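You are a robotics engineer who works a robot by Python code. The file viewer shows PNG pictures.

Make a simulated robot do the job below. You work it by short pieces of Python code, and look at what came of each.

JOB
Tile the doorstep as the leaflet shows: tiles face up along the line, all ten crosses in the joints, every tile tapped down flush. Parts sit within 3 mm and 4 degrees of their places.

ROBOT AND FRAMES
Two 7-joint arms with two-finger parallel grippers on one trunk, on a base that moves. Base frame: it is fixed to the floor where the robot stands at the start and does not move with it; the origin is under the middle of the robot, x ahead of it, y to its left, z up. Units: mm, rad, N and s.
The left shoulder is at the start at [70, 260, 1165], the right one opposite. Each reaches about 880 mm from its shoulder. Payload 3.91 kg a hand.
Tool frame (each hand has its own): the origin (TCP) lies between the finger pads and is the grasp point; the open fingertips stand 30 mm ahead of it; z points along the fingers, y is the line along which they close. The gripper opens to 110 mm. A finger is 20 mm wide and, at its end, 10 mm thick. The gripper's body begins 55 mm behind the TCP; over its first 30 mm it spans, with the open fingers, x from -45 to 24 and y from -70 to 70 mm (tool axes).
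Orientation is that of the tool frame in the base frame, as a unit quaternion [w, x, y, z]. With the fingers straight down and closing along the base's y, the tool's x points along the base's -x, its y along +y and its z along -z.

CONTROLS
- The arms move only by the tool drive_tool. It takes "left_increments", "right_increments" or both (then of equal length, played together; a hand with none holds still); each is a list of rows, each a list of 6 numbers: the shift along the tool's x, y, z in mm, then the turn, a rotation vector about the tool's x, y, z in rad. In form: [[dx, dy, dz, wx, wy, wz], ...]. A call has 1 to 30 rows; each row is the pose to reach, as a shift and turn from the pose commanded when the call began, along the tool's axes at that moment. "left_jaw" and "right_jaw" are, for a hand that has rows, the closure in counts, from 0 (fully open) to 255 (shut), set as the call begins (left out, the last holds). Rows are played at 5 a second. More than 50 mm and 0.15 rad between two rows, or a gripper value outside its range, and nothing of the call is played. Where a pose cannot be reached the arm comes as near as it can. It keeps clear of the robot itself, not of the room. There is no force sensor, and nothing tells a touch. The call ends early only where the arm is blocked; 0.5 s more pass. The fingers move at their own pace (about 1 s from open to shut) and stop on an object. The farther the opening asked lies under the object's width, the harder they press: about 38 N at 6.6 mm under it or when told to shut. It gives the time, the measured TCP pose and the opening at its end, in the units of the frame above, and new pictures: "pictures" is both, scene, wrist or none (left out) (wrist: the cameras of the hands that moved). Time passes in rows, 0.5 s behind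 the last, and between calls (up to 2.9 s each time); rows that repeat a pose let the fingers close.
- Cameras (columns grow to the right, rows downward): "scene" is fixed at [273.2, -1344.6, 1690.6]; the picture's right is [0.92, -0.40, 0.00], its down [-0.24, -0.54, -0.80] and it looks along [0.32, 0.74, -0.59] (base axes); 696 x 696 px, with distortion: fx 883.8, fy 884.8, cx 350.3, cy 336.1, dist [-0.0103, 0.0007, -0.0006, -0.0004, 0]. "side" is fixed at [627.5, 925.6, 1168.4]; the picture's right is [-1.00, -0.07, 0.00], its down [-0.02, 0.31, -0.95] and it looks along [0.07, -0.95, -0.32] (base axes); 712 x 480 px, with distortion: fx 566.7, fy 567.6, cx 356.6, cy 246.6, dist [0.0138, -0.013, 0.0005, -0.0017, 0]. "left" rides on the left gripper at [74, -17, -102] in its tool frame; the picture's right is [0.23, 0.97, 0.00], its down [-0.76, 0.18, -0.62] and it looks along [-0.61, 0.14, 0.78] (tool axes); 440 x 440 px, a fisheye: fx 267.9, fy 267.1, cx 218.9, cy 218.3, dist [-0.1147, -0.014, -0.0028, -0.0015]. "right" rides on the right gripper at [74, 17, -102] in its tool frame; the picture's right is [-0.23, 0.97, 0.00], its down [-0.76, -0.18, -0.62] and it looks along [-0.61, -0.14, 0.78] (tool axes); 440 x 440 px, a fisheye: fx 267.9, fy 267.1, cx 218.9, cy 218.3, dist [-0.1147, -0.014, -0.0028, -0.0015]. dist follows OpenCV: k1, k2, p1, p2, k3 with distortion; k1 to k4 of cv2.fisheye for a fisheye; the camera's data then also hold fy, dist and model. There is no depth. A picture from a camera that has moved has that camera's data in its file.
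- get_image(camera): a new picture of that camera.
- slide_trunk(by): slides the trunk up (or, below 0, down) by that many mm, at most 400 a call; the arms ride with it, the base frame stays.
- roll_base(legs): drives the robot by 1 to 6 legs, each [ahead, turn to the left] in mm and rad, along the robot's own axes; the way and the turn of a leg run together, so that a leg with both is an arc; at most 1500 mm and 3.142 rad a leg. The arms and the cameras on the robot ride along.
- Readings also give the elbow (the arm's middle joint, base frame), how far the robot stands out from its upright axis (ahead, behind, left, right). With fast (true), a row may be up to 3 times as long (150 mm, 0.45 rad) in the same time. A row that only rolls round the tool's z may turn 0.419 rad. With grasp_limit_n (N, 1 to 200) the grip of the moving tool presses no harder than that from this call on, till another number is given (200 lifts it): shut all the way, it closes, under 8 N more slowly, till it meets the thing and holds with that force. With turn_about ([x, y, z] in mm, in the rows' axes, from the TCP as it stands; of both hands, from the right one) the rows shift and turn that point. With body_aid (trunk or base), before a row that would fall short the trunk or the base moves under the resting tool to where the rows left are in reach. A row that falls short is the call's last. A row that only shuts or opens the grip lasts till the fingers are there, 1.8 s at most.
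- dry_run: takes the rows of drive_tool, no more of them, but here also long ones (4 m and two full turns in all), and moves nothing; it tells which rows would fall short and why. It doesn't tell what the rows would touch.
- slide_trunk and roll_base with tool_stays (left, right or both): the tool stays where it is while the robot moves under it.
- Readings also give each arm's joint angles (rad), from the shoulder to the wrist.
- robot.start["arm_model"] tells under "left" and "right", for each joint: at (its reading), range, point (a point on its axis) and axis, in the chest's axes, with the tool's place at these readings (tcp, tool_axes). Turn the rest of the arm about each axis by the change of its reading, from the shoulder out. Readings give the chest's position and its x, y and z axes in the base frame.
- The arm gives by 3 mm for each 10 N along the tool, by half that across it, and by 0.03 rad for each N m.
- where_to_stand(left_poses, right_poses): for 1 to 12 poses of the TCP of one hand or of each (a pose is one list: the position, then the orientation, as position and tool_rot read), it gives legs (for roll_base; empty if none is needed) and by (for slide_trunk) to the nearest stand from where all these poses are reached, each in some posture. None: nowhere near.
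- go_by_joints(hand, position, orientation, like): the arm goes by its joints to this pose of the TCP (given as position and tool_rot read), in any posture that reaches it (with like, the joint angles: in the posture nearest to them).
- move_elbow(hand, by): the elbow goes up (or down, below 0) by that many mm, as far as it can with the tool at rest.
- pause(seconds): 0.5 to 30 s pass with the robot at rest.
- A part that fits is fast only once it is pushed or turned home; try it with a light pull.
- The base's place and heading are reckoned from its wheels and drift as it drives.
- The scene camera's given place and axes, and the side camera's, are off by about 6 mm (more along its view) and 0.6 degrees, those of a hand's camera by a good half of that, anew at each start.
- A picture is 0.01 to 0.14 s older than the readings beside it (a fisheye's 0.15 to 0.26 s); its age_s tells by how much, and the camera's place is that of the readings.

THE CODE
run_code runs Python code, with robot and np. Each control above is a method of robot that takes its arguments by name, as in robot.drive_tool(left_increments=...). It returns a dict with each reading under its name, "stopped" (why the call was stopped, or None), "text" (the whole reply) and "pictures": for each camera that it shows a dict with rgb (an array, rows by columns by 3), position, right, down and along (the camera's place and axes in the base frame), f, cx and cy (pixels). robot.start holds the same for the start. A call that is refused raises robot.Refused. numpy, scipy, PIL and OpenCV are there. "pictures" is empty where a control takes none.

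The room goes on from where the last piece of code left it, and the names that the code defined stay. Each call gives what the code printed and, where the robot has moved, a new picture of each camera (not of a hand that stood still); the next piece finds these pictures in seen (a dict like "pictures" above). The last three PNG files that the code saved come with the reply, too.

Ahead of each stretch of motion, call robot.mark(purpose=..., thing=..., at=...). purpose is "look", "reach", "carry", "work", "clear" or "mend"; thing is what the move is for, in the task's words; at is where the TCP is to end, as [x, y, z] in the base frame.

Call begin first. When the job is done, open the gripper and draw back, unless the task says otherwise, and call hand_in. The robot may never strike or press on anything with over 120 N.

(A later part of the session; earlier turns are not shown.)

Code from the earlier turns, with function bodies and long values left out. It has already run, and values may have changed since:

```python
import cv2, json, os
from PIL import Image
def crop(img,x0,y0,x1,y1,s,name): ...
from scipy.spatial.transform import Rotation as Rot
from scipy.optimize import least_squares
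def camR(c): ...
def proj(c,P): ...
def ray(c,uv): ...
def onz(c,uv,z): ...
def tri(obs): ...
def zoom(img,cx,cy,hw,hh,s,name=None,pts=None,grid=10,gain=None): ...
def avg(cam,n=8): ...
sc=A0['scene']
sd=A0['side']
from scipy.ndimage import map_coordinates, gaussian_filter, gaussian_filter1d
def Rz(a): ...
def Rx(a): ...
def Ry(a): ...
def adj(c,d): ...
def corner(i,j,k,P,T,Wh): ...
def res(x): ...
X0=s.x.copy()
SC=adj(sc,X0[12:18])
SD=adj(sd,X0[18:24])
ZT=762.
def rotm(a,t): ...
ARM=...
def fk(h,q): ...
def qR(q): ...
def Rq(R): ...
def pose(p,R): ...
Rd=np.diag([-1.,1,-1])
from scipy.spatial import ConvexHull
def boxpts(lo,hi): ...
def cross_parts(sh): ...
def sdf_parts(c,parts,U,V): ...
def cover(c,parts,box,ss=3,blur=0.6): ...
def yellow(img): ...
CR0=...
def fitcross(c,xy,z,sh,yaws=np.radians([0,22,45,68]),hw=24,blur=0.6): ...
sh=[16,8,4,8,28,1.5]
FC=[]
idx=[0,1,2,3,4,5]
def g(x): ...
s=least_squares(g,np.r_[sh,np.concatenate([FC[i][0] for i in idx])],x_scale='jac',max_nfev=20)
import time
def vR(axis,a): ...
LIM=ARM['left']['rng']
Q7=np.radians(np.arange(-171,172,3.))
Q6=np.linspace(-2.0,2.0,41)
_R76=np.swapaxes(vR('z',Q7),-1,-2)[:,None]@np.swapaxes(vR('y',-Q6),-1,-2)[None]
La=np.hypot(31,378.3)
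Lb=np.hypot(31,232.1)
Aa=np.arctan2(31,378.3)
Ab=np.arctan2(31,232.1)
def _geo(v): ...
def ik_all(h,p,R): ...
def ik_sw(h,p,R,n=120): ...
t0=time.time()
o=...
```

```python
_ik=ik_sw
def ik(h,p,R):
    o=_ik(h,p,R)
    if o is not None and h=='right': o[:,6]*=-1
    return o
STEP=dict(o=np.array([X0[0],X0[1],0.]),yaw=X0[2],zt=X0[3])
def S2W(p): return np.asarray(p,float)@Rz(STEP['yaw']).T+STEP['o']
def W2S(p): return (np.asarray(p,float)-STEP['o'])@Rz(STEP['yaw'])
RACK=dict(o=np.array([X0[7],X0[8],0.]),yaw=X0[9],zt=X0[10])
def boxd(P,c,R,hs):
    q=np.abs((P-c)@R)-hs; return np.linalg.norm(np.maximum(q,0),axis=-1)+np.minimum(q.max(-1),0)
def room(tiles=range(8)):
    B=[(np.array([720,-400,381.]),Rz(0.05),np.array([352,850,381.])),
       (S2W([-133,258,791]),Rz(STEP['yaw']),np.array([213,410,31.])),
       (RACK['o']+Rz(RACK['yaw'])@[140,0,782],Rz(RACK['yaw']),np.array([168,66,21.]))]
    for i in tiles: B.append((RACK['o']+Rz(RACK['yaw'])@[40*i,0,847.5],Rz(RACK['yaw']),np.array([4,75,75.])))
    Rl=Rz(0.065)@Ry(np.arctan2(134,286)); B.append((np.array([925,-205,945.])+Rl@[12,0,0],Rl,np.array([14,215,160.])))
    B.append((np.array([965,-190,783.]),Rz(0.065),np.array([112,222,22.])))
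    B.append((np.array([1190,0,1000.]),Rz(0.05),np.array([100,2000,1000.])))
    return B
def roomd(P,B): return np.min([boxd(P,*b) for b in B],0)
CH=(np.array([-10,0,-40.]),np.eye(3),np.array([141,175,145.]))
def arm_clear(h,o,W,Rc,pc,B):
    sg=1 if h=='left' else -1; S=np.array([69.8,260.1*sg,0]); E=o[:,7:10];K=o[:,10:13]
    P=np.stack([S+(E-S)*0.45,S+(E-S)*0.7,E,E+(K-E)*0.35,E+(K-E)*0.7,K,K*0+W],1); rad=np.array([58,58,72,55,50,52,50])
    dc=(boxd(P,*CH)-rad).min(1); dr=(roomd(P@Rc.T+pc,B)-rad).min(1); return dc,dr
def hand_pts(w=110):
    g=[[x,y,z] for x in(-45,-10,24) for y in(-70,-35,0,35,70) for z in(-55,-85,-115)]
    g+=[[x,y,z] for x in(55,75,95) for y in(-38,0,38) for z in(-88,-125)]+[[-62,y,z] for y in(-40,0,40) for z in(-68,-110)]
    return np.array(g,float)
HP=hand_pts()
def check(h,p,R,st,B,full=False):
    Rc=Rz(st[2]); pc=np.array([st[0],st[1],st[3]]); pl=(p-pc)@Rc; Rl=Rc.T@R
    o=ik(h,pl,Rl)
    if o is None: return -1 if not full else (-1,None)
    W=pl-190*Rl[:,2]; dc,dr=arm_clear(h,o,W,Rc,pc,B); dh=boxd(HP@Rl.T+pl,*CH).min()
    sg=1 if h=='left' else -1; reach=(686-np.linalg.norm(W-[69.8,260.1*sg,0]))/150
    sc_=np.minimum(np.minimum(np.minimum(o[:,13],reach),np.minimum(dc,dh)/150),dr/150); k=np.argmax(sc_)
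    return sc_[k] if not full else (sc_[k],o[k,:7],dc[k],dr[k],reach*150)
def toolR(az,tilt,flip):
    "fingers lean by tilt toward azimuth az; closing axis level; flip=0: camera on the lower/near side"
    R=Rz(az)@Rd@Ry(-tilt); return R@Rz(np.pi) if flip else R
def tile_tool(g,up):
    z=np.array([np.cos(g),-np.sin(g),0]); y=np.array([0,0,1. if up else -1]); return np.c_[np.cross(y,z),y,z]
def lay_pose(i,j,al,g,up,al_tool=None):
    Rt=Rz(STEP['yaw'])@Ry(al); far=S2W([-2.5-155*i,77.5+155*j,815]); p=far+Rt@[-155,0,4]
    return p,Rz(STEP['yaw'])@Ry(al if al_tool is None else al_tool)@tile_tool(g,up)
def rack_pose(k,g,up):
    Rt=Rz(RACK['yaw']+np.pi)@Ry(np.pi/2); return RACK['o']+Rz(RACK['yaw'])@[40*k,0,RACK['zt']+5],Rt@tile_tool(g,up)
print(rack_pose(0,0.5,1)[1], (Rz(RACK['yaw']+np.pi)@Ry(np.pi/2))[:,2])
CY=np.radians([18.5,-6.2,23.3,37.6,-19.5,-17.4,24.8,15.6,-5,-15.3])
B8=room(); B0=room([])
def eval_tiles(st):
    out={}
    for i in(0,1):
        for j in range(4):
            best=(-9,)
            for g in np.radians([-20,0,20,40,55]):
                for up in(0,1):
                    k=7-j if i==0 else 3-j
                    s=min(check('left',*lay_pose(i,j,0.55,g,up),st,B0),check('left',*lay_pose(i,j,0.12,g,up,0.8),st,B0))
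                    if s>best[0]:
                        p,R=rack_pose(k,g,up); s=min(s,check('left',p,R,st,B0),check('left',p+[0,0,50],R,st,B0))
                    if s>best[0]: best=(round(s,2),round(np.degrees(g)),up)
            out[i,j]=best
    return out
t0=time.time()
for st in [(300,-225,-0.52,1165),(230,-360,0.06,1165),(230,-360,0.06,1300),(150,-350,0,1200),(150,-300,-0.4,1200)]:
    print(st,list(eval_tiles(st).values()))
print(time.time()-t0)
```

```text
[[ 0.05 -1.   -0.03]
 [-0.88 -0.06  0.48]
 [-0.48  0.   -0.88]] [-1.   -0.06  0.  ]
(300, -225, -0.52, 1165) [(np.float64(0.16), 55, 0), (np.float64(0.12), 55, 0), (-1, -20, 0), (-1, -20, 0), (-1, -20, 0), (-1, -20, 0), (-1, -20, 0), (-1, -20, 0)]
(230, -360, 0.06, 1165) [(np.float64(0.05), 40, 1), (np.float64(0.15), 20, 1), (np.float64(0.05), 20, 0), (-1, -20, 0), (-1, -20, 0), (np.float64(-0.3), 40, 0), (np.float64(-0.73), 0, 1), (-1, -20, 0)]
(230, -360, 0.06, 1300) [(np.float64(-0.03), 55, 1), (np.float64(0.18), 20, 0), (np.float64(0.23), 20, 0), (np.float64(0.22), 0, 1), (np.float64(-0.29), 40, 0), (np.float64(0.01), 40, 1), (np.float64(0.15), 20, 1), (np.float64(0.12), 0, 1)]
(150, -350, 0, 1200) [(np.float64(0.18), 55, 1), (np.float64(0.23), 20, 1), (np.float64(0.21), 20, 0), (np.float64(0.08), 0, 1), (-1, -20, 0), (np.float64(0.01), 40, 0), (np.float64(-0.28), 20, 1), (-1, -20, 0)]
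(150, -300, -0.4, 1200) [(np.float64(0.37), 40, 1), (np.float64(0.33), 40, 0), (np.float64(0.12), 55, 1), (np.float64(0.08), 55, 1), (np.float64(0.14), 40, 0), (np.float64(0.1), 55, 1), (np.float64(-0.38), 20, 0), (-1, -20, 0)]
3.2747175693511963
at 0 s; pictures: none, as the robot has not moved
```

```python
GS=np.radians([-20,0,20,40,55])
def eval_tiles2(b,zs=(1165,1300,1420)):
    out={}; rk={}
    for i in(0,1):
        for j in range(4):
            best=(-1,0,0,0)
            for g in GS:
                for up in(0,1):
                    k=7-j if i==0 else 3-j
                    sl=-1;zz=0
                    for z in zs:
                        st=(*b,z); s=check('left',*lay_pose(i,j,0.55,g,up),st,B0)
                        if s>max(sl,best[0]): s=min(s,check('left',*lay_pose(i,j,0.12,g,up,0.8),st,B0))
                        if s>sl: sl=s;zz=z
                    if sl>best[0]:
                        p,R=rack_pose(k,g,up); sr=max(min(check('left',p,R,(*b,z),B0),check('left',p+[0,0,50],R,(*b,z),B0)) for z in zs[:2]); s=min(sl,sr)
                        if s>best[0]: best=(round(float(s),2),round(np.degrees(g)),up,zz)
            out[i,j]=best
    return out
RT={}
t0=time.time()
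for x in(75,150,225):
    for y in(-225,-325,-425):
        for hd in(-0.4,-0.15,0.1,0.35):
            if time.time()-t0>100: break
            RT[x,y,hd]=eval_tiles2((x,y,hd)); print((x,y,hd),[v[0] for v in RT[x,y,hd].values()])
print(time.time()-t0)
```

```text
(75, -225, -0.4) [0.26, 0.35, 0.4, 0.35, 0.12, 0.15, 0.19, 0.23]
(75, -225, -0.15) [-1, 0.19, 0.26, 0.36, -1, 0.06, 0.16, 0.18]
(75, -225, 0.1) [-1, -0.02, 0.2, 0.34, -1, 0.05, 0.17, 0.23]
(75, -225, 0.35) [-1, -1, -1, 0.15, -1, -1, 0.03, 0.26]
(75, -325, -0.4) [0.47, 0.47, 0.56, 0.52, 0.3, 0.31, 0.36, 0.34]
(75, -325, -0.15) [0.15, 0.35, 0.38, 0.4, 0.11, 0.2, 0.22, 0.37]
(75, -325, 0.1) [-1, 0.01, 0.28, 0.3, -1, 0.08, 0.23, 0.37]
(75, -325, 0.35) [-1, -1, -1, 0.1, -1, 0.05, 0.23, 0.34]
(75, -425, -0.4) [0.35, 0.47, 0.62, 0.62, 0.34, 0.52, 0.55, 0.49]
(75, -425, -0.15) [0.05, 0.31, 0.5, 0.51, 0.31, 0.28, 0.41, 0.52]
(75, -425, 0.1) [-1, -1, 0.18, 0.36, 0.15, 0.23, 0.23, 0.36]
(75, -425, 0.35) [-1, -1, -1, 0.01, 0.08, 0.23, 0.24, 0.37]
(150, -225, -0.4) [0.23, 0.27, 0.32, 0.29, 0.04, 0.08, 0.07, 0.02]
(150, -225, -0.15) [0.02, 0.09, 0.21, 0.26, -1, 0.06, 0.08, 0.15]
(150, -225, 0.1) [-1, 0.09, 0.23, 0.29, -1, -0.24, 0.11, 0.23]
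(150, -225, 0.35) [-1, -1, 0.09, 0.27, -1, -0.31, 0.12, 0.3]
(150, -325, -0.4) [0.43, 0.39, 0.45, 0.49, 0.19, 0.22, 0.21, 0.18]
(150, -325, -0.15) [0.23, 0.3, 0.29, 0.42, 0.03, 0.07, 0.22, 0.28]
(150, -325, 0.1) [0.04, 0.17, 0.24, 0.37, -1, 0.04, 0.22, 0.33]
(150, -325, 0.35) [-1, 0.04, 0.15, 0.33, -1, -0.03, 0.22, 0.37]
(150, -425, -0.4) [0.44, 0.47, 0.62, 0.62, 0.27, 0.45, 0.4, 0.34]
(150, -425, -0.15) [0.4, 0.38, 0.48, 0.46, 0.16, 0.26, 0.42, 0.44]
(150, -425, 0.1) [0.14, 0.3, 0.3, 0.37, 0.07, 0.14, 0.24, 0.36]
(150, -425, 0.35) [-1, -0.03, 0.23, 0.27, -0.01, 0.11, 0.24, 0.37]
(225, -225, -0.4) [0.15, 0.17, 0.19, 0.26, -1, 0.02, -1, -1]
(225, -225, -0.15) [-1, 0.05, 0.17, 0.17, -1, -0.03, 0.06, 0.01]
(225, -225, 0.1) [-1, 0.06, 0.19, 0.23, -1, -0.09, 0.15, 0.13]
(225, -225, 0.35) [-1, -1, 0.03, 0.24, -1, -0.25, 0.15, 0.26]
(225, -325, -0.4) [0.32, 0.34, 0.37, 0.37, 0.05, 0.14, 0.07, 0.02]
(225, -325, -0.15) [0.14, 0.23, 0.25, 0.38, -1, 0.04, 0.11, 0.07]
(225, -325, 0.1) [-0.01, 0.09, 0.23, 0.37, -1, 0.05, 0.16, 0.21]
(225, -325, 0.35) [-1, 0.15, 0.23, 0.37, -1, 0.02, 0.23, 0.37]
(225, -425, -0.4) [0.29, 0.47, 0.57, 0.52, 0.17, 0.27, 0.21, 0.23]
(225, -425, -0.15) [0.33, 0.31, 0.43, 0.52, 0.1, 0.24, 0.28, 0.3]
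(225, -425, 0.1) [0.17, 0.26, 0.26, 0.37, -0.02, 0.13, 0.27, 0.41]
(225, -425, 0.35) [0.11, 0.23, 0.26, 0.37, -0.13, 0.12, 0.3, 0.36]
56.79468274116516
at 0 s; pictures: none, as the robot has not moved
```

```python
# leaflet plane from its four corners
TL=tri([(SC,(417.5,109.5)),(SD,(183.0,108.3))])[0]; TR=tri([(SC,(566,209.5)),(SD,(235.5,93.5))])[0]
for z in(790,800,810,820,830): 
    b=onz(SC,[(342,255),(465.3,381.5)],z); print(z,b.ravel(),np.linalg.norm(b[0]-b[1]),np.linalg.norm(TL-TR),(TL-b[0])@(TL-TR)/np.linalg.norm(TL-TR),(TR-b[1])@(TL-TR)/np.linalg.norm(TL-TR))
print('plinth',tri([(SC,(576,354)),(SD,(163.5,265))]))
zoom(sd['rgb'],230,230,90,80,6,'a.png')
zoom(sc['rgb'],565,480,90,85,7,'b.png')
```

```text
790 [ 848.59   38.44  790.    877.89 -403.09  790.  ] 442.5021469597879 418.53490041393536 -55.61112966865806 -31.646920316200493
800 [ 842.2    23.07  800.    871.17 -413.56  800.  ] 437.5850428445504 418.53490041393536 -40.728510645086544 -21.68137165843445
810 [ 835.8     7.7   810.    864.45 -424.02  810.  ] 432.6679387293123 418.53490041393536 -25.84589162151457 -11.715823000668516
820 [ 829.41   -7.67  820.    857.73 -434.48  820.  ] 427.7508346140749 418.53490041393536 -10.963272597943051 -1.7502743429023608
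830 [ 823.01  -23.04  830.    851.01 -444.95  830.  ] 422.83373049883716 418.53490041393536 3.919346425628691 8.21527431486368
plinth (array([1173.08, -312.38,  694.13]), [[0.8, -0.8], [0.7, 0.6]])
at 0 s; pictures: a.png, b.png
```

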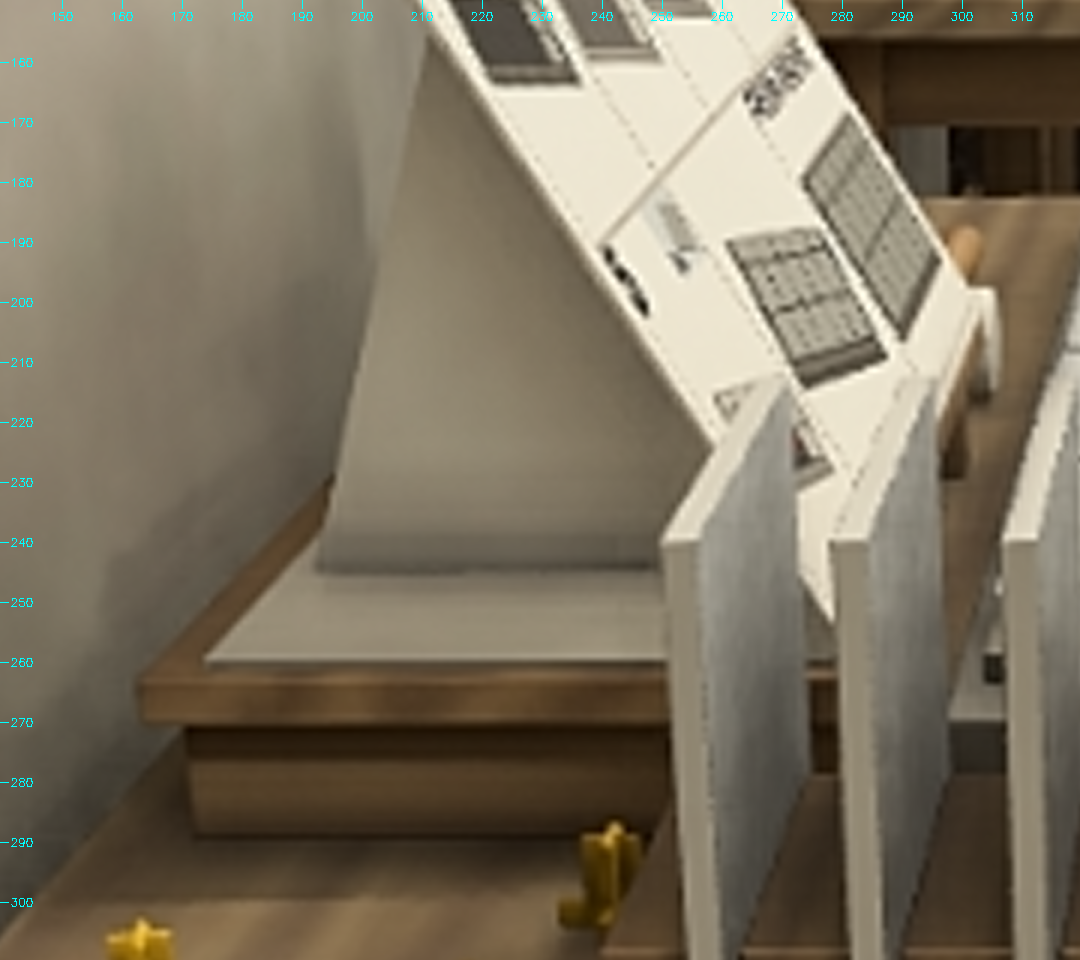

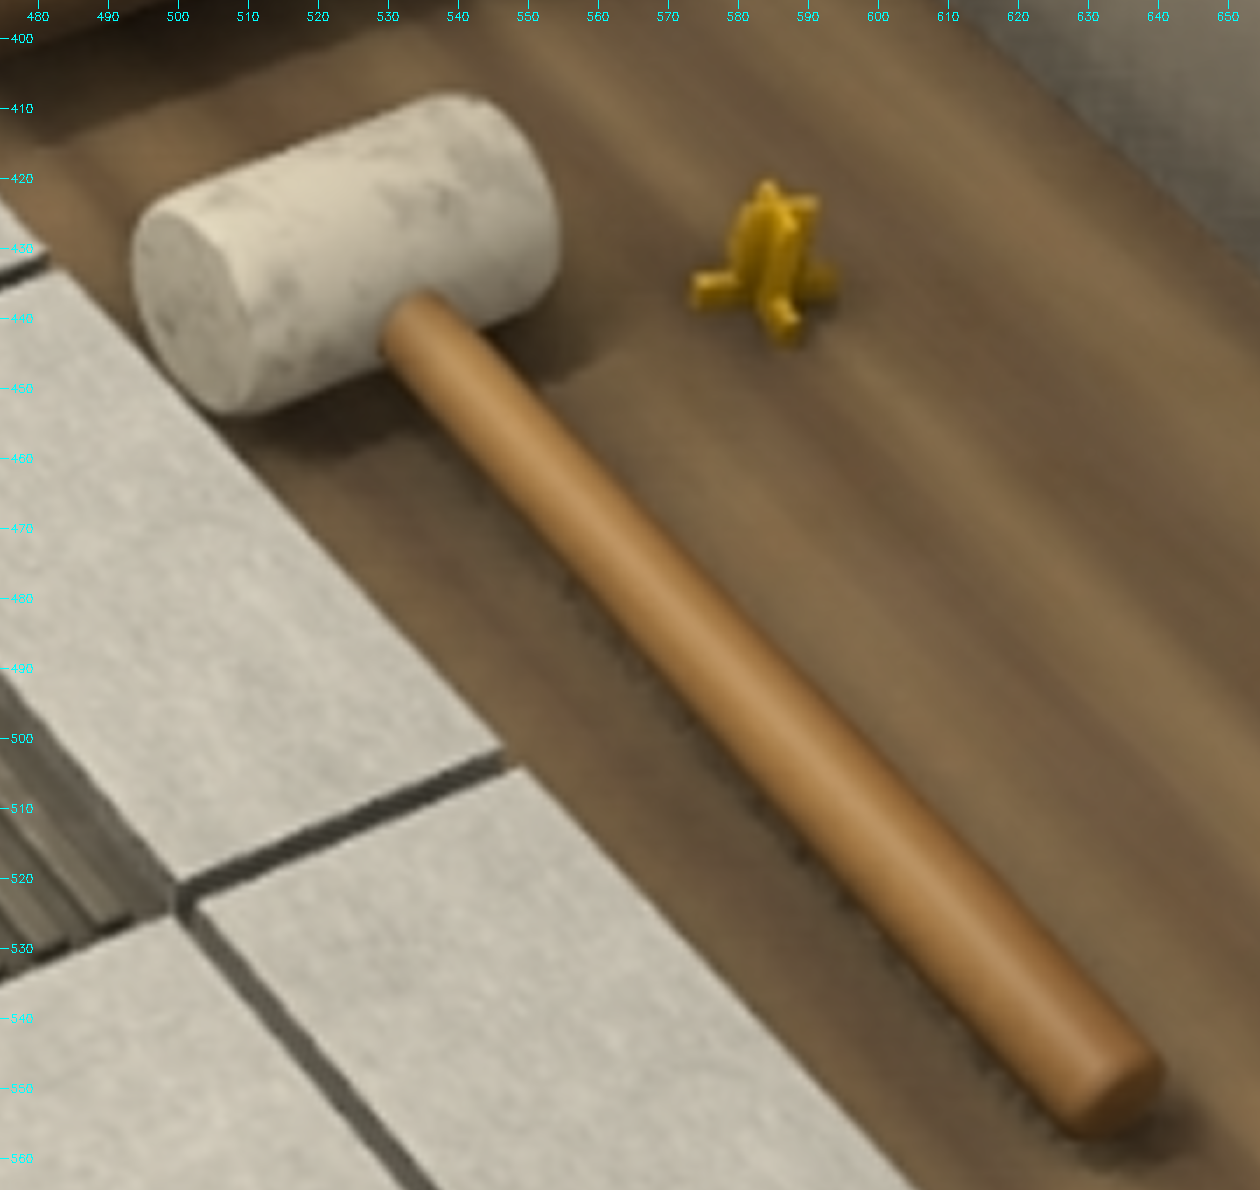

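```python
def room(tiles=range(8)):
    B=[(np.array([720,-400,381.]),Rz(0.05),np.array([352,850,381.])),
       (S2W([-133,258,791]),Rz(STEP['yaw']),np.array([213,410,31.])),
       (RACK['o']+Rz(RACK['yaw'])@[140,0,782],Rz(RACK['yaw']),np.array([168,66,21.]))]
    for i in tiles: B.append((RACK['o']+Rz(RACK['yaw'])@[40*i,0,847.5],Rz(RACK['yaw']),np.array([4,75,75.])))
    Rl=Rz(0.065)@Ry(np.arctan2(150,262)); B.append((np.array([915,-223,955.])+Rl@[4,0,0],Rl,np.array([5,213,152.])))
    B.append((np.array([945,-221,792.]),Rz(0.065),np.array([115,222,31.])))
    B.append((np.array([960,-220,890.]),Rz(0.065),np.array([60,130,70.])))
    B.append((np.array([1190,0,1000.]),Rz(0.05),np.array([100,2000,1000.])))
    return B
B8=room();B0=room([]);Bn=room(range(4));Bf=room(range(4,8))
_g=[[x,y,z] for x in np.linspace(-45,24,6) for y in np.linspace(-70,70,11) for z in(-55,-75,-95,-115)]
_g+=[[x,y,z] for x in np.linspace(40,95,5) for y in np.linspace(-38,38,7) for z in(-88,-105,-125)]+[[-62,y,z] for y in np.linspace(-40,40,7) for z in(-68,-90,-110)]
_g+=[[x,y,z] for x in(-10,10) for y in(-35,35) for z in(-45,-30,-15,0)]
HPD=np.array(_g)
def hand_clear(p,R,B): return roomd(HPD@R.T+p,B).min()
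def cross_tcp(base,az,tilt,flip,low=12.5):
    "TCP so that the fingertip's lowest corner is `low` above the cross's foot and the pads cover the stem"
    R=toolR(az,tilt,flip); a=np.array([np.cos(az),np.sin(az),0]); z=R[:,2]; n=np.cos(tilt)*a+np.sin(tilt)*np.array([0,0,1.])
    corner=np.array(base)+[0,0,low]+a*(-10*max(0,1-tilt/0.75)); return corner+10*n-30*z,R
def best_cross(h,i,st,B,tilts=(0,20,38,50),zs=(1060,1165),flips=(1,0)):
    out={}
    for t in tilts:
        for fl in flips:
            b=(-1,0,0)
            for k in range(4):
                az=CY[i]+np.pi/4+k*np.pi/2; p,R=cross_tcp([*CR0[i],ZT],az,np.radians(t),fl)
                hc=hand_clear(p,R,B)
                if hc<8: continue
                for z in zs:
                    s=min(check(h,p,R,(*st,z),B),hc/60)
                    if s>b[0]: b=(round(float(s),2),round((np.degrees(az)+180)%360-180),z)
            out[t,fl]=b
    return out
def best_place(h,i,j,st,tilts=(0,20,38,50),zs=(1060,1165,1270),flips=(1,0)):
    out={}; B=B8 if i==0 else Bn
    for t in tilts:
        for fl in flips:
            b=(-1,0,0)
            for k in range(4):
                az=STEP['yaw']+np.pi/4+k*np.pi/2; p,R=cross_tcp(S2W([-155*i,155*j,811.5]),az,np.radians(t),fl)
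                hc=hand_clear(p,R,B)
                if hc<8: continue
                for z in zs:
                    s=min(check(h,p,R,(*st,z),B),hc/60)
                    if s>b[0]: b=(round(float(s),2),round((np.degrees(az)+180)%360-180),z)
            out[t,fl]=b
    return out
for st in [(320,-300,0.0)]:
    print(st)
    for i in range(10): print(i,CR0[i],best_cross('left' if i<9 else 'right',i,st,B8 if i not in(6,8) else Bn))
    for i in(0,1):
        for j in range(5): print('pl',i,j,best_place('left',i,j,st))
        for j in range(2): print('pr',i,j,best_place('right',i,j,st))
```

```text
(320, -300, 0.0)
0 [968.2 379.9] {(0, 1): (-1, 0, 0), (0, 0): (-1, 0, 0), (20, 1): (0.2, 64, 1060), (20, 0): (0.2, 64, 1060), (38, 1): (0.41, 64, 1060), (38, 0): (0.41, 64, 1060), (50, 1): (0.26, 64, 1165), (50, 0): (0.26, 64, 1165)}
1 [846.2 389.6] {(0, 1): (0.31, 39, 1060), (0, 0): (0.31, 39, 1060), (20, 1): (0.53, 39, 1165), (20, 0): (0.53, 39, 1165), (38, 1): (0.6, 39, 1165), (38, 0): (0.6, 39, 1165), (50, 1): (0.47, 39, 1165), (50, 0): (0.39, 39, 1060)}
2 [735.6 359.4] {(0, 1): (0.52, 68, 1060), (0, 0): (0.52, 68, 1060), (20, 1): (0.68, -22, 1060), (20, 0): (0.68, -22, 1060), (38, 1): (0.6, -22, 1165), (38, 0): (0.6, -22, 1165), (50, 1): (0.53, -22, 1060), (50, 0): (0.39, 158, 1060)}
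3 [609.  316.7] {(0, 1): (0.64, 83, 1165), (0, 0): (0.64, 173, 1165), (20, 1): (0.59, 173, 1060), (20, 0): (0.67, -97, 1165), (38, 1): (0.57, -7, 1165), (38, 0): (0.6, -97, 1060), (50, 1): (0.53, -7, 1165), (50, 0): (0.41, -97, 1060)}
4 [680.3 225.4] {(0, 1): (-1, 0, 0), (0, 0): (-1, 0, 0), (20, 1): (-1, 0, 0), (20, 0): (0.29, -64, 1060), (38, 1): (0.6, -64, 1165), (38, 0): (0.6, -64, 1165), (50, 1): (0.53, -64, 1060), (50, 0): (0.39, -64, 1060)}
5 [895.2 234.2] {(0, 1): (0.37, 28, 1165), (0, 0): (0.37, -152, 1165), (20, 1): (0.5, -62, 1165), (20, 0): (0.27, -62, 1165), (38, 1): (0.5, -62, 1060), (38, 0): (0.52, -62, 1060), (50, 1): (0.47, -62, 1060), (50, 0): (0.39, -62, 1060)}
6 [899.3 135.6] {(0, 1): (0.33, 160, 1165), (0, 0): (0.33, 160, 1060), (20, 1): (0.24, -20, 1165), (20, 0): (0.3, 160, 1060), (38, 1): (0.0, -110, 1165), (38, 0): (0.02, -110, 1165), (50, 1): (0.12, -110, 1060), (50, 0): (0.12, -110, 1060)}
7 [996.6 112.1] {(0, 1): (0.2, 151, 1165), (0, 0): (0.2, -29, 1165), (20, 1): (0.37, -29, 1165), (20, 0): (0.43, -29, 1165), (38, 1): (0.09, -29, 1060), (38, 0): (-1, 0, 0), (50, 1): (-0.13, -29, 1165), (50, 0): (-1, 0, 0)}
8 [886.9  39.8] {(0, 1): (-1, 0, 0), (0, 0): (-1, 0, 0), (20, 1): (-1, 0, 0), (20, 0): (-1, 0, 0), (38, 1): (-1, 0, 0), (38, 0): (-1, 0, 0), (50, 1): (0.03, -140, 1060), (50, 0): (0.03, -140, 1060)}
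9 [ 997.  -564.5] {(0, 1): (0.34, -60, 1165), (0, 0): (0.34, 120, 1165), (20, 1): (0.59, 30, 1165), (20, 0): (0.59, 30, 1165), (38, 1): (0.6, 30, 1165), (38, 0): (0.3, 30, 1165), (50, 1): (0.36, 30, 1165), (50, 0): (-1, 0, 0)}
pl 0 0 {(0, 1): (-1, 0, 0), (0, 0): (-1, 0, 0), (20, 1): (-1, 0, 0), (20, 0): (-1, 0, 0), (38, 1): (-1, 0, 0), (38, 0): (-1, 0, 0), (50, 1): (-1, 0, 0), (50, 0): (-1, 0, 0)}
pl 0 1 {(0, 1): (-1, 0, 0), (0, 0): (-1, 0, 0), (20, 1): (-1, 0, 0), (20, 0): (-1, 0, 0), (38, 1): (0.09, -41, 1270), (38, 0): (0.09, -41, 1270), (50, 1): (0.15, -41, 1270), (50, 0): (0.15, -41, 1270)}
pl 0 2 {(0, 1): (0.15, -41, 1060), (0, 0): (0.15, -41, 1060), (20, 1): (0.36, -131, 1060), (20, 0): (0.36, -131, 1060), (38, 1): (0.42, -41, 1270), (38, 0): (0.42, -41, 1270), (50, 1): (0.35, -41, 1270), (50, 0): (0.21, -41, 1270)}
pl 0 3 {(0, 1): (0.44, -41, 1165), (0, 0): (0.44, -131, 1165), (20, 1): (0.5, -131, 1270), (20, 0): (0.5, -131, 1270), (38, 1): (0.34, -41, 1270), (38, 0): (0.34, -41, 1270), (50, 1): (0.22, -41, 1270), (50, 0): (0.21, -41, 1270)}
pl 0 4 {(0, 1): (0.39, -131, 1270), (0, 0): (0.39, 49, 1270), (20, 1): (0.32, 139, 1060), (20, 0): (0.32, 139, 1060), (38, 1): (0.21, 139, 1060), (38, 0): (0.14, 139, 1270), (50, 1): (-1, 0, 0), (50, 0): (-1, 0, 0)}
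pr 0 0 {(0, 1): (0.44, -41, 1270), (0, 0): (0.44, -131, 1270), (20, 1): (0.5, 49, 1270), (20, 0): (0.5, 49, 1270), (38, 1): (0.43, 49, 1165), (38, 0): (0.43, 49, 1165), (50, 1): (0.35, 49, 1270), (50, 0): (0.21, -41, 1270)}
pr 0 1 {(0, 1): (0.41, -41, 1270), (0, 0): (0.41, -131, 1270), (20, 1): (0.4, 49, 1270), (20, 0): (0.47, 139, 1270), (38, 1): (0.4, 49, 1270), (38, 0): (0.43, 139, 1165), (50, 1): (0.35, 49, 1270), (50, 0): (0.21, 139, 1270)}
pl 1 0 {(0, 1): (-1, 0, 0), (0, 0): (-1, 0, 0), (20, 1): (-1, 0, 0), (20, 0): (-1, 0, 0), (38, 1): (-1, 0, 0), (38, 0): (-1, 0, 0), (50, 1): (-1, 0, 0), (50, 0): (-1, 0, 0)}
pl 1 1 {(0, 1): (-1, 0, 0), (0, 0): (-1, 0, 0), (20, 1): (-1, 0, 0), (20, 0): (-1, 0, 0), (38, 1): (0.07, -131, 1060), (38, 0): (0.07, -131, 1060), (50, 1): (0.17, -131, 1060), (50, 0): (0.17, -131, 1060)}
pl 1 2 {(0, 1): (0.01, -41, 1060), (0, 0): (0.01, -131, 1060), (20, 1): (0.28, -131, 1270), (20, 0): (0.28, -131, 1270), (38, 1): (0.43, -131, 1165), (38, 0): (0.43, -131, 1165), (50, 1): (0.35, -131, 1270), (50, 0): (0.21, -41, 1270)}
pl 1 3 {(0, 1): (0.23, 49, 1270), (0, 0): (0.23, 49, 1270), (20, 1): (0.3, -131, 1270), (20, 0): (0.3, -131, 1270), (38, 1): (0.42, -131, 1270), (38, 0): (0.42, -131, 1270), (50, 1): (0.35, -131, 1270), (50, 0): (0.21, -131, 1270)}
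pl 1 4 {(0, 1): (0.02, 49, 1270), (0, 0): (0.02, 49, 1270), (20, 1): (0.1, 139, 1270), (20, 0): (0.21, 139, 1270), (38, 1): (0.23, 139, 1270), (38, 0): (0.26, 139, 1270), (50, 1): (0.22, 139, 1165), (50, 0): (0.21, 139, 1270)}
pr 1 0 {(0, 1): (0.23, 49, 1270), (0, 0): (0.23, 49, 1270), (20, 1): (0.26, 49, 1270), (20, 0): (0.41, 139, 1270), (38, 1): (0.38, 49, 1270), (38, 0): (0.42, 139, 1060), (50, 1): (0.35, 49, 1270), (50, 0): (0.21, 139, 1270)}
pr 1 1 {(0, 1): (0.07, 49, 1270), (0, 0): (0.07, 49, 1270), (20, 1): (0.24, 139, 1270), (20, 0): (0.24, 139, 1270), (38, 1): (0.23, 139, 1165), (38, 0): (0.43, 139, 1270), (50, 1): (0.25, 139, 1060), (50, 0): (0.21, -131, 1060)}
at 0 s; pictures: none, as the robot has not moved
```

```python
CMD={}
for h in ARM:
    p,R,_,_=fk(h,ARM[h]['at']); CMD[h]=[p+[0,0,1165],R]
print(CMD)
def rows_from(h,poses,base=None):
    p0,R0=base or CMD[h]
    return [[*map(float,R0.T@(p-p0)),*map(float,Rot.from_matrix(R0.T@R).as_rotvec())] for p,R in poses]
def dry(h,poses):
    return robot.dry_run(**{h+'_increments':rows_from(h,poses)})
r=dry('left',[(np.array([x,y,1090.]),Rd) for x,y in[(450,150),(400,100),(350,100),(300,100),(250,100),(200,100),(150,100)]]); print(r['text'])
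Rf=toolR(0,1.0,1)
r=dry('left',[(np.array([500,300,1000.]),toolR(-np.pi/2,0.3,1))]+[(np.array([x,y,z]),toolR(-0.6,1.0,1)) for x,y,z in[(500,200,800),(450,100,750),(400,0,750),(350,0,750),(300,0,750),(250,0,750),(200,0,750)]]); print(r['text'])
```

```text
{'left': [array([ 522.3,  355.8, 1090. ]), array([[-1.,  0.,  0.],
       [ 0.,  1., -0.],
       [-0.,  0., -1.]])], 'right': [array([ 367.1, -120.3, 1081.5]), array([[-1., -0., -0.],
       [-0.,  1.,  0.],
       [-0.,  0., -1.]])]}
left hand would fall short: row 1, 2, 3, 4, 5, 6, 7 (row 1: joint 5, 7 at its end (1 is at the shoulder); short by 49.0 mm and 0.0 rad; the last pose is in reach with the trunk moved by -150.0 mm; with body_aid the robot looks for a place from which the rows are in reach)
left hand would fall short: row 1, 2, 3, 4, 5, 6, 7, 8 (row 1: joint 5, 7 at its end (1 is at the shoulder); short by 72.0 mm and 1.03 rad; another posture of the arm reaches the last pose; with body_aid the robot looks for a place from which the rows are in reach)
at 0 s; pictures: scene, side
```

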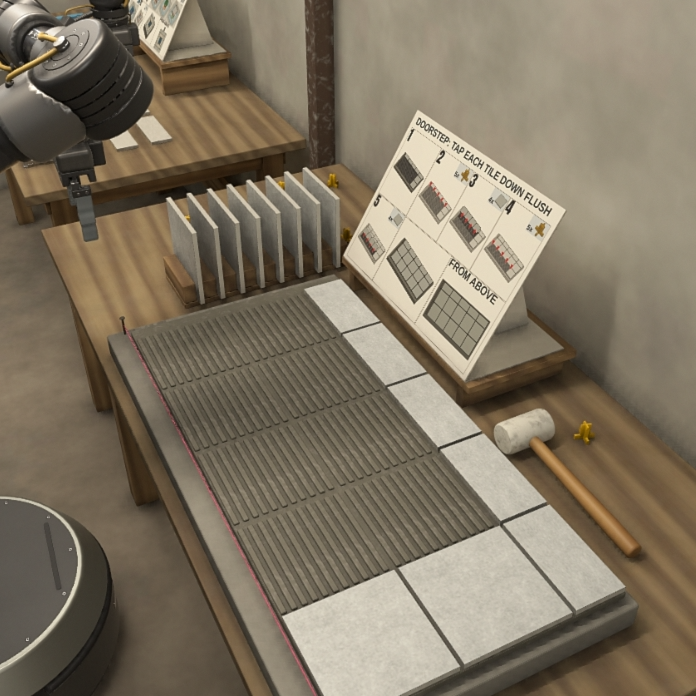

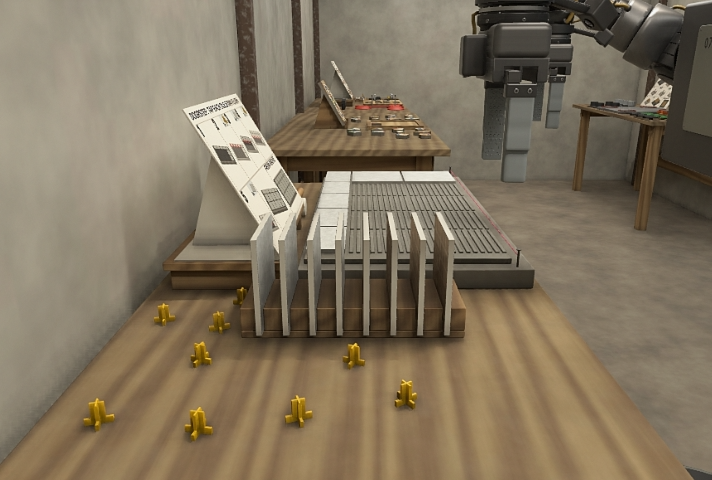

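```python
MAL=dict(head=np.array([906.5,-537.5,787.]),end=np.array([915.5,-787,774.]))
def mallet_frame():
    my=MAL['head']-MAL['end']; my/=np.linalg.norm(my); mx=np.cross(my,[0,0,1]); mx/=np.linalg.norm(mx); return np.c_[mx,my,np.cross(mx,my)]
def mallet_tool(L,beta,sy):
    z=np.array([0,np.sin(beta),-np.cos(beta)]); y=np.array([sy,0,0.]); R=np.c_[np.cross(y,z),y,z]
    return np.array([0,-L,0])-z*16,R
def mallet_grip(L,beta,sy):
    p,R=mallet_tool(L,beta,sy); F=mallet_frame(); return MAL['head']+F@p,F@R
def sc_cross(h,i,st,B,t,fl=1):
    b=(-1,0)
    for k in range(4):
        az=CY[i]+np.pi/4+k*np.pi/2; p,R=cross_tcp([*CR0[i],ZT],az,np.radians(t),fl); hc=hand_clear(p,R,B)
        if hc<6: continue
        s=min(check(h,p,R,st,B),hc/40)
        if s>b[0]: s=min(s,check(h,p+[0,0,40],R,st,B))
        if s>b[0]: b=(round(float(s),2),round((np.degrees(az)+180)%360-180))
    return b
def sc_place(h,i,j,st,t,fl=1):
    b=(-1,0); B=B8 if i==0 else Bn
    for k in range(4):
        az=STEP['yaw']+np.pi/4+k*np.pi/2; p,R=cross_tcp(S2W([-155*i,155*j,811.5]),az,np.radians(t),fl); hc=hand_clear(p,R,B)
        if hc<6: continue
        s=min(check(h,p,R,st,B),hc/40)
        if s>b[0]: s=min(s,check(h,p+[0,0,40],R,st,B))
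        if s>b[0]: b=(round(float(s),2),round((np.degrees(az)+180)%360-180))
    return b
import itertools
t0=time.time(); RC={}
for x in(270,310,350):
  for y in(-330,-390,-450):
    for hd in(-0.4,-0.25,-0.1):
      for z in(1100,1180):
        st=(x,y,hd,z); TS=(15,28,40)
        pk={(i,t):sc_cross('left',i,st,B8,t) for i in(0,1,5,7) for t in TS}
        if max(pk[0,t][0] for t in TS)<0: continue
        pl={(j,t):sc_place('left',0,j,st,t) for j in(1,2,3,4) for t in TS}
        M={(i,j):max(min(pk[i,t][0],pl[j,t][0]) for t in TS) for i in(0,1,5,7) for j in(1,2,3,4)}
        bl=max((sorted(M[i,j] for i,j in zip(pm,(1,2,3,4))),pm) for pm in itertools.permutations((0,1,5,7)))
        r9=max(min(sc_cross('right',9,st,B8,t)[0],sc_place('right',0,0,st,t)[0]) for t in TS)
        rm=max(check('right',*mallet_grip(120,np.radians(45),s),st,B8) for s in(1,-1))
        RC[st]=(bl,r9,rm); print(st,bl,r9,round(float(rm),2))
print(time.time()-t0)
```

```text
(270, -330, -0.4, 1100) ([0.15, 0.29, 0.49, 0.61], (1, 5, 7, 0)) 0.14 -1.0
(270, -330, -0.4, 1180) ([0.2, 0.26, 0.35, 0.59], (1, 0, 5, 7)) -0.01 -1.0
(270, -330, -0.25, 1100) ([0.23, 0.33, 0.39, 0.48], (0, 1, 5, 7)) 0.4 -1.0
(270, -330, -0.25, 1180) ([0.17, 0.23, 0.39, 0.48], (0, 5, 1, 7)) 0.24 -1.0
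(270, -330, -0.1, 1100) ([0.19, 0.28, 0.39, 0.48], (0, 5, 1, 7)) 0.5 0.14
(270, -330, -0.1, 1180) ([0.04, 0.28, 0.3, 0.48], (0, 7, 1, 5)) 0.49 -1.0
(270, -390, -0.4, 1100) ([0.17, 0.27, 0.39, 0.42], (5, 1, 7, 0)) 0.14 -1.0
(270, -390, -0.4, 1180) ([0.01, 0.32, 0.34, 0.36], (1, 7, 5, 0)) -0.01 -1.0
(270, -390, -0.25, 1100) ([0.1, 0.23, 0.37, 0.44], (5, 1, 0, 7)) 0.4 0.01
(310, -330, -0.4, 1100) ([0.12, 0.25, 0.38, 0.61], (5, 1, 0, 7)) 0.4 -1.0
(310, -330, -0.4, 1180) ([0.15, 0.25, 0.44, 0.59], (1, 5, 0, 7)) 0.24 -1.0
(310, -330, -0.25, 1100) ([0.21, 0.3, 0.42, 0.52], (5, 1, 7, 0)) 0.49 0.15
(310, -330, -0.25, 1180) ([0.23, 0.34, 0.35, 0.51], (0, 1, 5, 7)) 0.49 -0.03
(310, -330, -0.1, 1100) ([0.26, 0.29, 0.39, 0.48], (0, 1, 5, 7)) 0.38 0.38
(310, -330, -0.1, 1180) ([0.25, 0.3, 0.44, 0.48], (0, 5, 1, 7)) 0.45 0.2
(310, -390, -0.4, 1100) ([0.18, 0.25, 0.28, 0.58], (1, 7, 5, 0)) 0.37 0.0
(310, -390, -0.4, 1180) ([0.19, 0.19, 0.34, 0.39], (5, 1, 0, 7)) 0.24 -1.0
(310, -390, -0.25, 1100) ([0.16, 0.29, 0.3, 0.43], (0, 1, 7, 5)) 0.43 0.26
(310, -390, -0.25, 1180) ([0.14, 0.2, 0.39, 0.44], (5, 1, 0, 7)) 0.47 0.08
(310, -390, -0.1, 1100) ([0.18, 0.23, 0.39, 0.48], (0, 1, 5, 7)) 0.35 0.48
(310, -390, -0.1, 1180) ([0.03, 0.31, 0.32, 0.35], (1, 7, 5, 0)) 0.37 0.31
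(310, -450, -0.4, 1100) ([0.07, 0.22, 0.25, 0.39], (5, 7, 1, 0)) 0.26 0.07
(310, -450, -0.25, 1100) ([0.02, 0.26, 0.35, 0.35], (1, 5, 7, 0)) 0.35 0.33
(350, -330, -0.4, 1100) ([0.1, 0.16, 0.3, 0.54], (5, 7, 1, 0)) 0.5 0.14
(350, -330, -0.4, 1180) ([0.16, 0.2, 0.32, 0.32], (7, 5, 1, 0)) 0.49 -1.0
(350, -330, -0.25, 1100) ([0.2, 0.26, 0.32, 0.42], (5, 7, 1, 0)) 0.42 0.39
(350, -330, -0.25, 1180) ([0.2, 0.26, 0.32, 0.4], (5, 7, 1, 0)) 0.44 0.2
(350, -330, -0.1, 1100) ([0.26, 0.29, 0.32, 0.48], (5, 1, 7, 0)) 0.28 0.48
(350, -330, -0.1, 1180) ([0.25, 0.29, 0.34, 0.48], (0, 1, 5, 7)) 0.34 0.42
(350, -390, -0.4, 1100) ([0.09, 0.21, 0.22, 0.32], (7, 5, 1, 0)) 0.39 0.25
(350, -390, -0.4, 1180) ([0.16, 0.23, 0.26, 0.32], (7, 1, 0, 5)) 0.45 0.07
(350, -390, -0.25, 1100) ([0.1, 0.26, 0.29, 0.55], (1, 7, 5, 0)) 0.35 0.48
(350, -390, -0.25, 1180) ([0.15, 0.25, 0.36, 0.39], (5, 1, 0, 7)) 0.35 0.31
(350, -390, -0.1, 1100) ([0.2, 0.32, 0.35, 0.44], (0, 1, 5, 7)) 0.27 0.48
(350, -390, -0.1, 1180) ([0.22, 0.22, 0.37, 0.39], (1, 5, 0, 7)) 0.28 0.48
(350, -450, -0.4, 1100) ([0.08, 0.17, 0.2, 0.37], (5, 1, 0, 7)) 0.32 0.33
(350, -450, -0.4, 1180) ([0.08, 0.13, 0.22, 0.39], (5, 7, 1, 0)) 0.34 0.15
(350, -450, -0.25, 1100) ([0.15, 0.2, 0.23, 0.39], (5, 7, 1, 0)) 0.24 0.48
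(350, -450, -0.25, 1180) ([0.05, 0.25, 0.28, 0.39], (5, 1, 7, 0)) 0.29 0.39
(350, -450, -0.1, 1100) ([0.12, 0.2, 0.36, 0.39], (5, 1, 0, 7)) 0.34 0.48
30.878763675689697
at 0 s; pictures: none, as the robot has not moved
```

```python
def tap_pose(i,j,yaw,L,beta,sy,roll,inc):
    "mallet with its head's axis upright, handle raised by inc, pointing from the grip to the head along yaw"
    my=np.array([np.cos(yaw)*np.cos(inc),np.sin(yaw)*np.cos(inc),-np.sin(inc)]); side=np.array([-np.sin(yaw),np.cos(yaw),0])
    mz=side*roll; F=np.c_[np.cross(my,mz),my,mz]
    head=S2W([-77.5-155*i,77.5+155*j,823+46]); p,R=mallet_tool(L,beta,sy); return head+F@p,F@R
t0=time.time()
for b in [(200,-400,-0.4),(250,-400,-0.4),(250,-450,-0.4),(250,-350,-0.5),(200,-350,-0.5),(300,-400,-0.4),(250,-400,-0.3)]:
    TS=(5,20,38); print(b)
    pk={i:[max((*sc_cross('left',i,(*b,z),Bn,t,fl),z,fl) for z in(1100,1200) for fl in(1,0)) for t in TS] for i in(1,2,3,4,5,6,7)}
    print('  pick',{i:[v[0] for v in pk[i]] for i in pk})
    print('  place',{j:[max(sc_place('left',1,j,(*b,z),t)[0] for z in(1100,1200,1320)) for t in TS] for j in range(5)})
    print('  tiles',[v[0] for v in eval_tiles2(b).values()])
for b in [(310,-330,-0.1),(250,-400,-0.4),(120,-425,-0.4)]:
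  for z in(1130,1300):
    print(b,z,[max((round(float(check('right',*tap_pose(i,j,np.radians(a),120,np.radians(45),sy,1,0.2),(*b,z),B8)),2),a) for a in range(-30,151,15) for sy in(1,-1)) for i in(0,1) for j in range(4)])
print(time.time()-t0)
```

```text
(200, -400, -0.4)
  pick {1: [-1, -1, 0.29], 2: [0.23, 0.56, 0.22], 3: [0.69, 0.69, 0.39], 4: [-1, 0.43, 0.53], 5: [0.12, 0.45, 0.42], 6: [0.37, 0.36, 0.18], 7: [-1, 0.11, 0.24]}
  place {0: [0.08, 0.27, 0.46], 1: [0.44, 0.59, 0.64], 2: [0.39, 0.42, 0.52], 3: [0.17, 0.25, 0.27], 4: [0.17, 0.25, 0.19]}
  tiles [0.35, 0.47, 0.55, 0.57, 0.13, 0.3, 0.21, 0.26]
(250, -400, -0.4)
  pick {1: [-1, 0.16, 0.48], 2: [0.41, 0.65, 0.28], 3: [0.7, 0.71, 0.56], 4: [-1, 0.43, 0.61], 5: [0.37, 0.7, 0.42], 6: [0.45, 0.36, 0.18], 7: [0.24, 0.37, 0.5]}
  place {0: [0.05, 0.25, 0.44], 1: [0.37, 0.55, 0.64], 2: [0.3, 0.3, 0.41], 3: [0.04, 0.13, 0.24], 4: [0.07, 0.13, 0.22]}
  tiles [0.23, 0.47, 0.52, 0.44, 0.07, 0.17, 0.1, 0.17]
(250, -450, -0.4)
  pick {1: [-1, -1, 0.21], 2: [0.12, 0.46, 0.22], 3: [0.61, 0.48, 0.34], 4: [-1, 0.43, 0.35], 5: [0.15, 0.47, 0.42], 6: [0.44, 0.36, 0.18], 7: [0.1, 0.2, 0.3]}
  place {0: [0.18, 0.37, 0.57], 1: [0.44, 0.54, 0.6], 2: [0.19, 0.22, 0.36], 3: [0.03, 0.15, 0.25], 4: [0.1, 0.17, 0.23]}
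  tiles [0.29, 0.47, 0.55, 0.46, 0.19, 0.25, 0.22, 0.2]
(250, -350, -0.5)
  pick {1: [0.09, 0.41, 0.66], 2: [0.58, 0.65, 0.43], 3: [0.72, 0.71, 0.66], 4: [-1, 0.43, 0.54], 5: [0.61, 0.74, 0.42], 6: [0.52, 0.36, 0.18], 7: [0.28, 0.46, 0.69]}
  place {0: [0.03, 0.24, 0.44], 1: [0.37, 0.55, 0.64], 2: [0.32, 0.32, 0.4], 3: [0.02, 0.1, 0.26], 4: [0.0, 0.08, 0.23]}
  tiles [0.29, 0.39, 0.38, 0.37, -0.0, 0.09, 0.01, 0.05]
(200, -350, -0.5)
  pick {1: [-1, 0.22, 0.54], 2: [0.48, 0.65, 0.41], 3: [0.73, 0.71, 0.6], 4: [-1, 0.43, 0.57], 5: [0.36, 0.69, 0.42], 6: [0.45, 0.36, 0.18], 7: [0.17, 0.33, 0.47]}
  place {0: [0.05, 0.26, 0.46], 1: [0.44, 0.59, 0.64], 2: [0.41, 0.43, 0.52], 3: [0.13, 0.21, 0.31], 4: [0.09, 0.19, 0.23]}
  tiles [0.33, 0.45, 0.47, 0.44, 0.16, 0.21, 0.11, 0.13]
(300, -400, -0.4)
  pick {1: [0.02, 0.34, 0.65], 2: [0.56, 0.65, 0.37], 3: [0.74, 0.71, 0.65], 4: [-1, 0.43, 0.52], 5: [0.61, 0.73, 0.42], 6: [0.49, 0.36, 0.18], 7: [0.34, 0.47, 0.69]}
  place {0: [0.0, 0.2, 0.4], 1: [0.3, 0.5, 0.6], 2: [0.23, 0.2, 0.29], 3: [-1, 0.03, 0.19], 4: [-1, 0.03, 0.19]}
  tiles [0.24, 0.44, 0.39, 0.36, 0.01, 0.07, 0.01, 0.11]
(250, -400, -0.3)
  pick {1: [-1, 0.16, 0.48], 2: [0.42, 0.65, 0.32], 3: [0.72, 0.69, 0.56], 4: [-1, 0.43, 0.65], 5: [0.33, 0.52, 0.42], 6: [0.43, 0.36, 0.18], 7: [0.17, 0.32, 0.45]}
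  place {0: [-1, 0.12, 0.31], 1: [0.3, 0.49, 0.58], 2: [0.36, 0.38, 0.48], 3: [0.09, 0.18, 0.27], 4: [0.09, 0.17, 0.21]}
  tiles [0.29, 0.39, 0.52, 0.5, 0.05, 0.21, 0.11, 0.16]
(310, -330, -0.1) 1130 [(0.47, 120), (0.33, 150), (0.33, 150), (0.33, 135), (0.47, 120), (0.33, 150), (0.29, 150), (0.33, 150)]
(310, -330, -0.1) 1300 [(0.47, 120), (0.36, 30), (0.33, 150), (0.33, 135), (0.47, 120), (0.42, 75), (0.47, 60), (0.43, 75)]
(250, -400, -0.4) 1130 [(0.47, 120), (0.33, 135), (0.33, 135), (0.33, 120), (0.47, 120), (0.33, 150), (0.33, 150), (0.33, 135)]
(250, -400, -0.4) 1300 [(0.42, 105), (0.35, 45), (0.33, 120), (0.2, 105), (0.57, 75), (0.41, 90), (0.49, 60), (0.32, 90)]
(120, -425, -0.4) 1130 [(0.42, 105), (0.33, 120), (0.33, 120), (0.22, 105), (0.47, 120), (0.33, 150), (0.33, 150), (0.33, 120)]
(120, -425, -0.4) 1300 [(0.36, 30), (0.33, 90), (0.33, 90), (0.04, 90), (0.65, 75), (0.57, 75), (0.43, 75), (0.17, 120)]
41.91146206855774
at 0 s; pictures: none, as the robot has not moved
```

```python
def gray(c):
    if 'g' not in c: c['g']=c['rgb'].astype(float).mean(2)
    return c['g']
def find_edges(c,P,T,pol=None,rng=3.,thr=6.,img=None,sig=0.5):
    "P: 3D points on edges, T: tangents, pol: 3D direction toward the brighter side (or None). Gives ok, uv, normal, strength"
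    g=gray(c) if img is None else img; uv=proj(c,P); t=proj(c,P+T*0.5)-uv; t/=np.linalg.norm(t,axis=1)[:,None]+1e-12; n=np.c_[-t[:,1],t[:,0]]
    if pol is not None:
        d=proj(c,P+pol*0.5)-uv; sg=np.sign((d*n).sum(1)); has=np.linalg.norm(pol,axis=1)>0; n[has]*=sg[has,None]
    else: has=np.zeros(len(P),bool)
    s=np.arange(-rng-2,rng+2.01,0.125); prof=0
    for o in(-1,0,1):
        xy=uv[:,None,:]+s[None,:,None]*n[:,None,:]+o*t[:,None,:]
        prof=prof+map_coordinates(g,[xy[...,1],xy[...,0]],order=3,mode='nearest')/3
    d=gaussian_filter1d(prof,sig/0.125,axis=1,order=1)/0.125; d=np.where(has[:,None],d,np.abs(d))
    m=np.abs(s)<=rng; dd=np.where(m,d*(1-0.3*(s/rng)**2),-1e9); k=dd.argmax(1); i=np.arange(len(P))
    for _ in range(3):
        k=np.clip(k+(d[i,k+1]>d[i,k])*1-(d[i,k-1]>d[i,k])*1,2,len(s)-3)
    a,b,cc=d[i,k-1],d[i,k],d[i,k+1]; off=s[k]+0.125*np.clip(0.5*(a-cc)/np.minimum(a-2*b+cc,-1e-9),-1,1)
    H_,W_=g.shape; ok=(b>thr)&(np.abs(off)<rng)&(uv[:,0]>4)&(uv[:,0]<W_-5)&(uv[:,1]>4)&(uv[:,1]<H_-5)
    ok&=((P-c['position'])@np.array(c['along']))>20
    return ok,uv+off[:,None]*n,n,b
def rect_edges(x0,x1,y0,y1,z,step=6.,mg=6.,sides='nfrl'):
    P=[];T=[];N=[];S_=[]
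    for k,a,b,n in(('n',(x0,y0),(x0,y1),(1,0)),('f',(x1,y0),(x1,y1),(-1,0)),('r',(x0,y0),(x1,y0),(0,1)),('l',(x0,y1),(x1,y1),(0,-1))):
        if k not in sides: continue
        a=np.array(a,float);b=np.array(b,float);L=np.linalg.norm(b-a);t=(b-a)/L
        for s in np.linspace(mg,L-mg,max(2,int((L-2*mg)/step)+1)): P.append([*(a+s*t),z]);T.append([*t,0]);N.append([*n,0]);S_.append(k)
    return np.array(P),np.array(T,float),np.array(N,float),np.array(S_)
def fixed_edges(step=6.,Wh=74.):
    L=[rect_edges(2.5,2.5+Wh,2.5+155*(j-1),152.5+155*(j-1),0,step) for j in range(5)]+[rect_edges(2.5-155*i,152.5-155*i,-152.5,-2.5,0,step) for i in(1,2)]
    return [np.concatenate(x) for x in zip(*L)]
def overlay(c,uvs,name,box=None,s=3,cols=((255,0,0),(0,255,0),(0,255,255),(255,0,255)),gain=None):
    H_,W_=c['rgb'].shape[:2]; box=box or (0,0,W_,H_); x0,y0,x1,y1=map(int,box)
    im=zoom(c['rgb'],(x0+x1)/2,(y0+y1)/2,(x1-x0)/2,(y1-y0)/2,s,grid=20,gain=gain)
    for uv,col in zip(uvs,cols):
        for u,v in uv:
            if x0<=u<x1 and y0<=v<y1: cv2.circle(im,(int(round(((u-x0+0.5)*s-0.5)*16)),int(round(((v-y0+0.5)*s-0.5)*16))),18,col,-1,cv2.LINE_AA,4)
    if name: Image.fromarray(im).save(name)
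    return im
FP,FT,FN,FS=fixed_edges()
ZTILE=STEP['zt']
Pw=S2W(FP+[0,0,ZTILE]);Tw=FT@Rz(STEP['yaw']).T;Nw=FN@Rz(STEP['yaw']).T
for nm,c in(('sc',SC),('sd',SD)):
    ok,uv,n,b=find_edges(c,Pw,Tw,Nw,rng=1.5); e=((uv-proj(c,Pw))*n).sum(1)
    for k in 'nfrl':
        for half in(1,0):
            m=ok&(FS==k)&((FP[:,0]>0)==half); print(nm,k,half,m.sum(),np.median(e[m]).round(2),e[m].std().round(2),np.median(b[m]).round(0))
ok,uv,n,b=find_edges(SC,Pw,Tw,Nw,rng=1.5)
overlay(SC,[uv[ok]],'a.png',(270,270,640,696),3)
```

```text
sc n 1 120 0.11 0.08 58.0
sc n 0 41 -0.08 0.05 66.0
sc f 1 120 -0.39 0.07 64.0
sc f 0 48 0.46 0.07 64.0
sc r 1 55 0.29 0.08 73.0
sc r 0 35 0.3 0.07 50.0
sc l 1 55 -0.16 0.13 76.0
sc l 0 48 0.03 0.08 79.0
sd n 1 120 0.46 0.14 52.0
sd n 0 48 0.16 0.14 74.0
sd f 1 86 -0.59 0.29 52.0
sd f 0 48 -0.05 0.11 75.0
sd r 1 51 0.53 0.31 42.0
sd r 0 48 -0.04 0.04 111.0
sd l 1 46 0.38 0.14 33.0
sd l 0 48 -0.05 0.04 87.0
at 0 s; pictures: a.png
```

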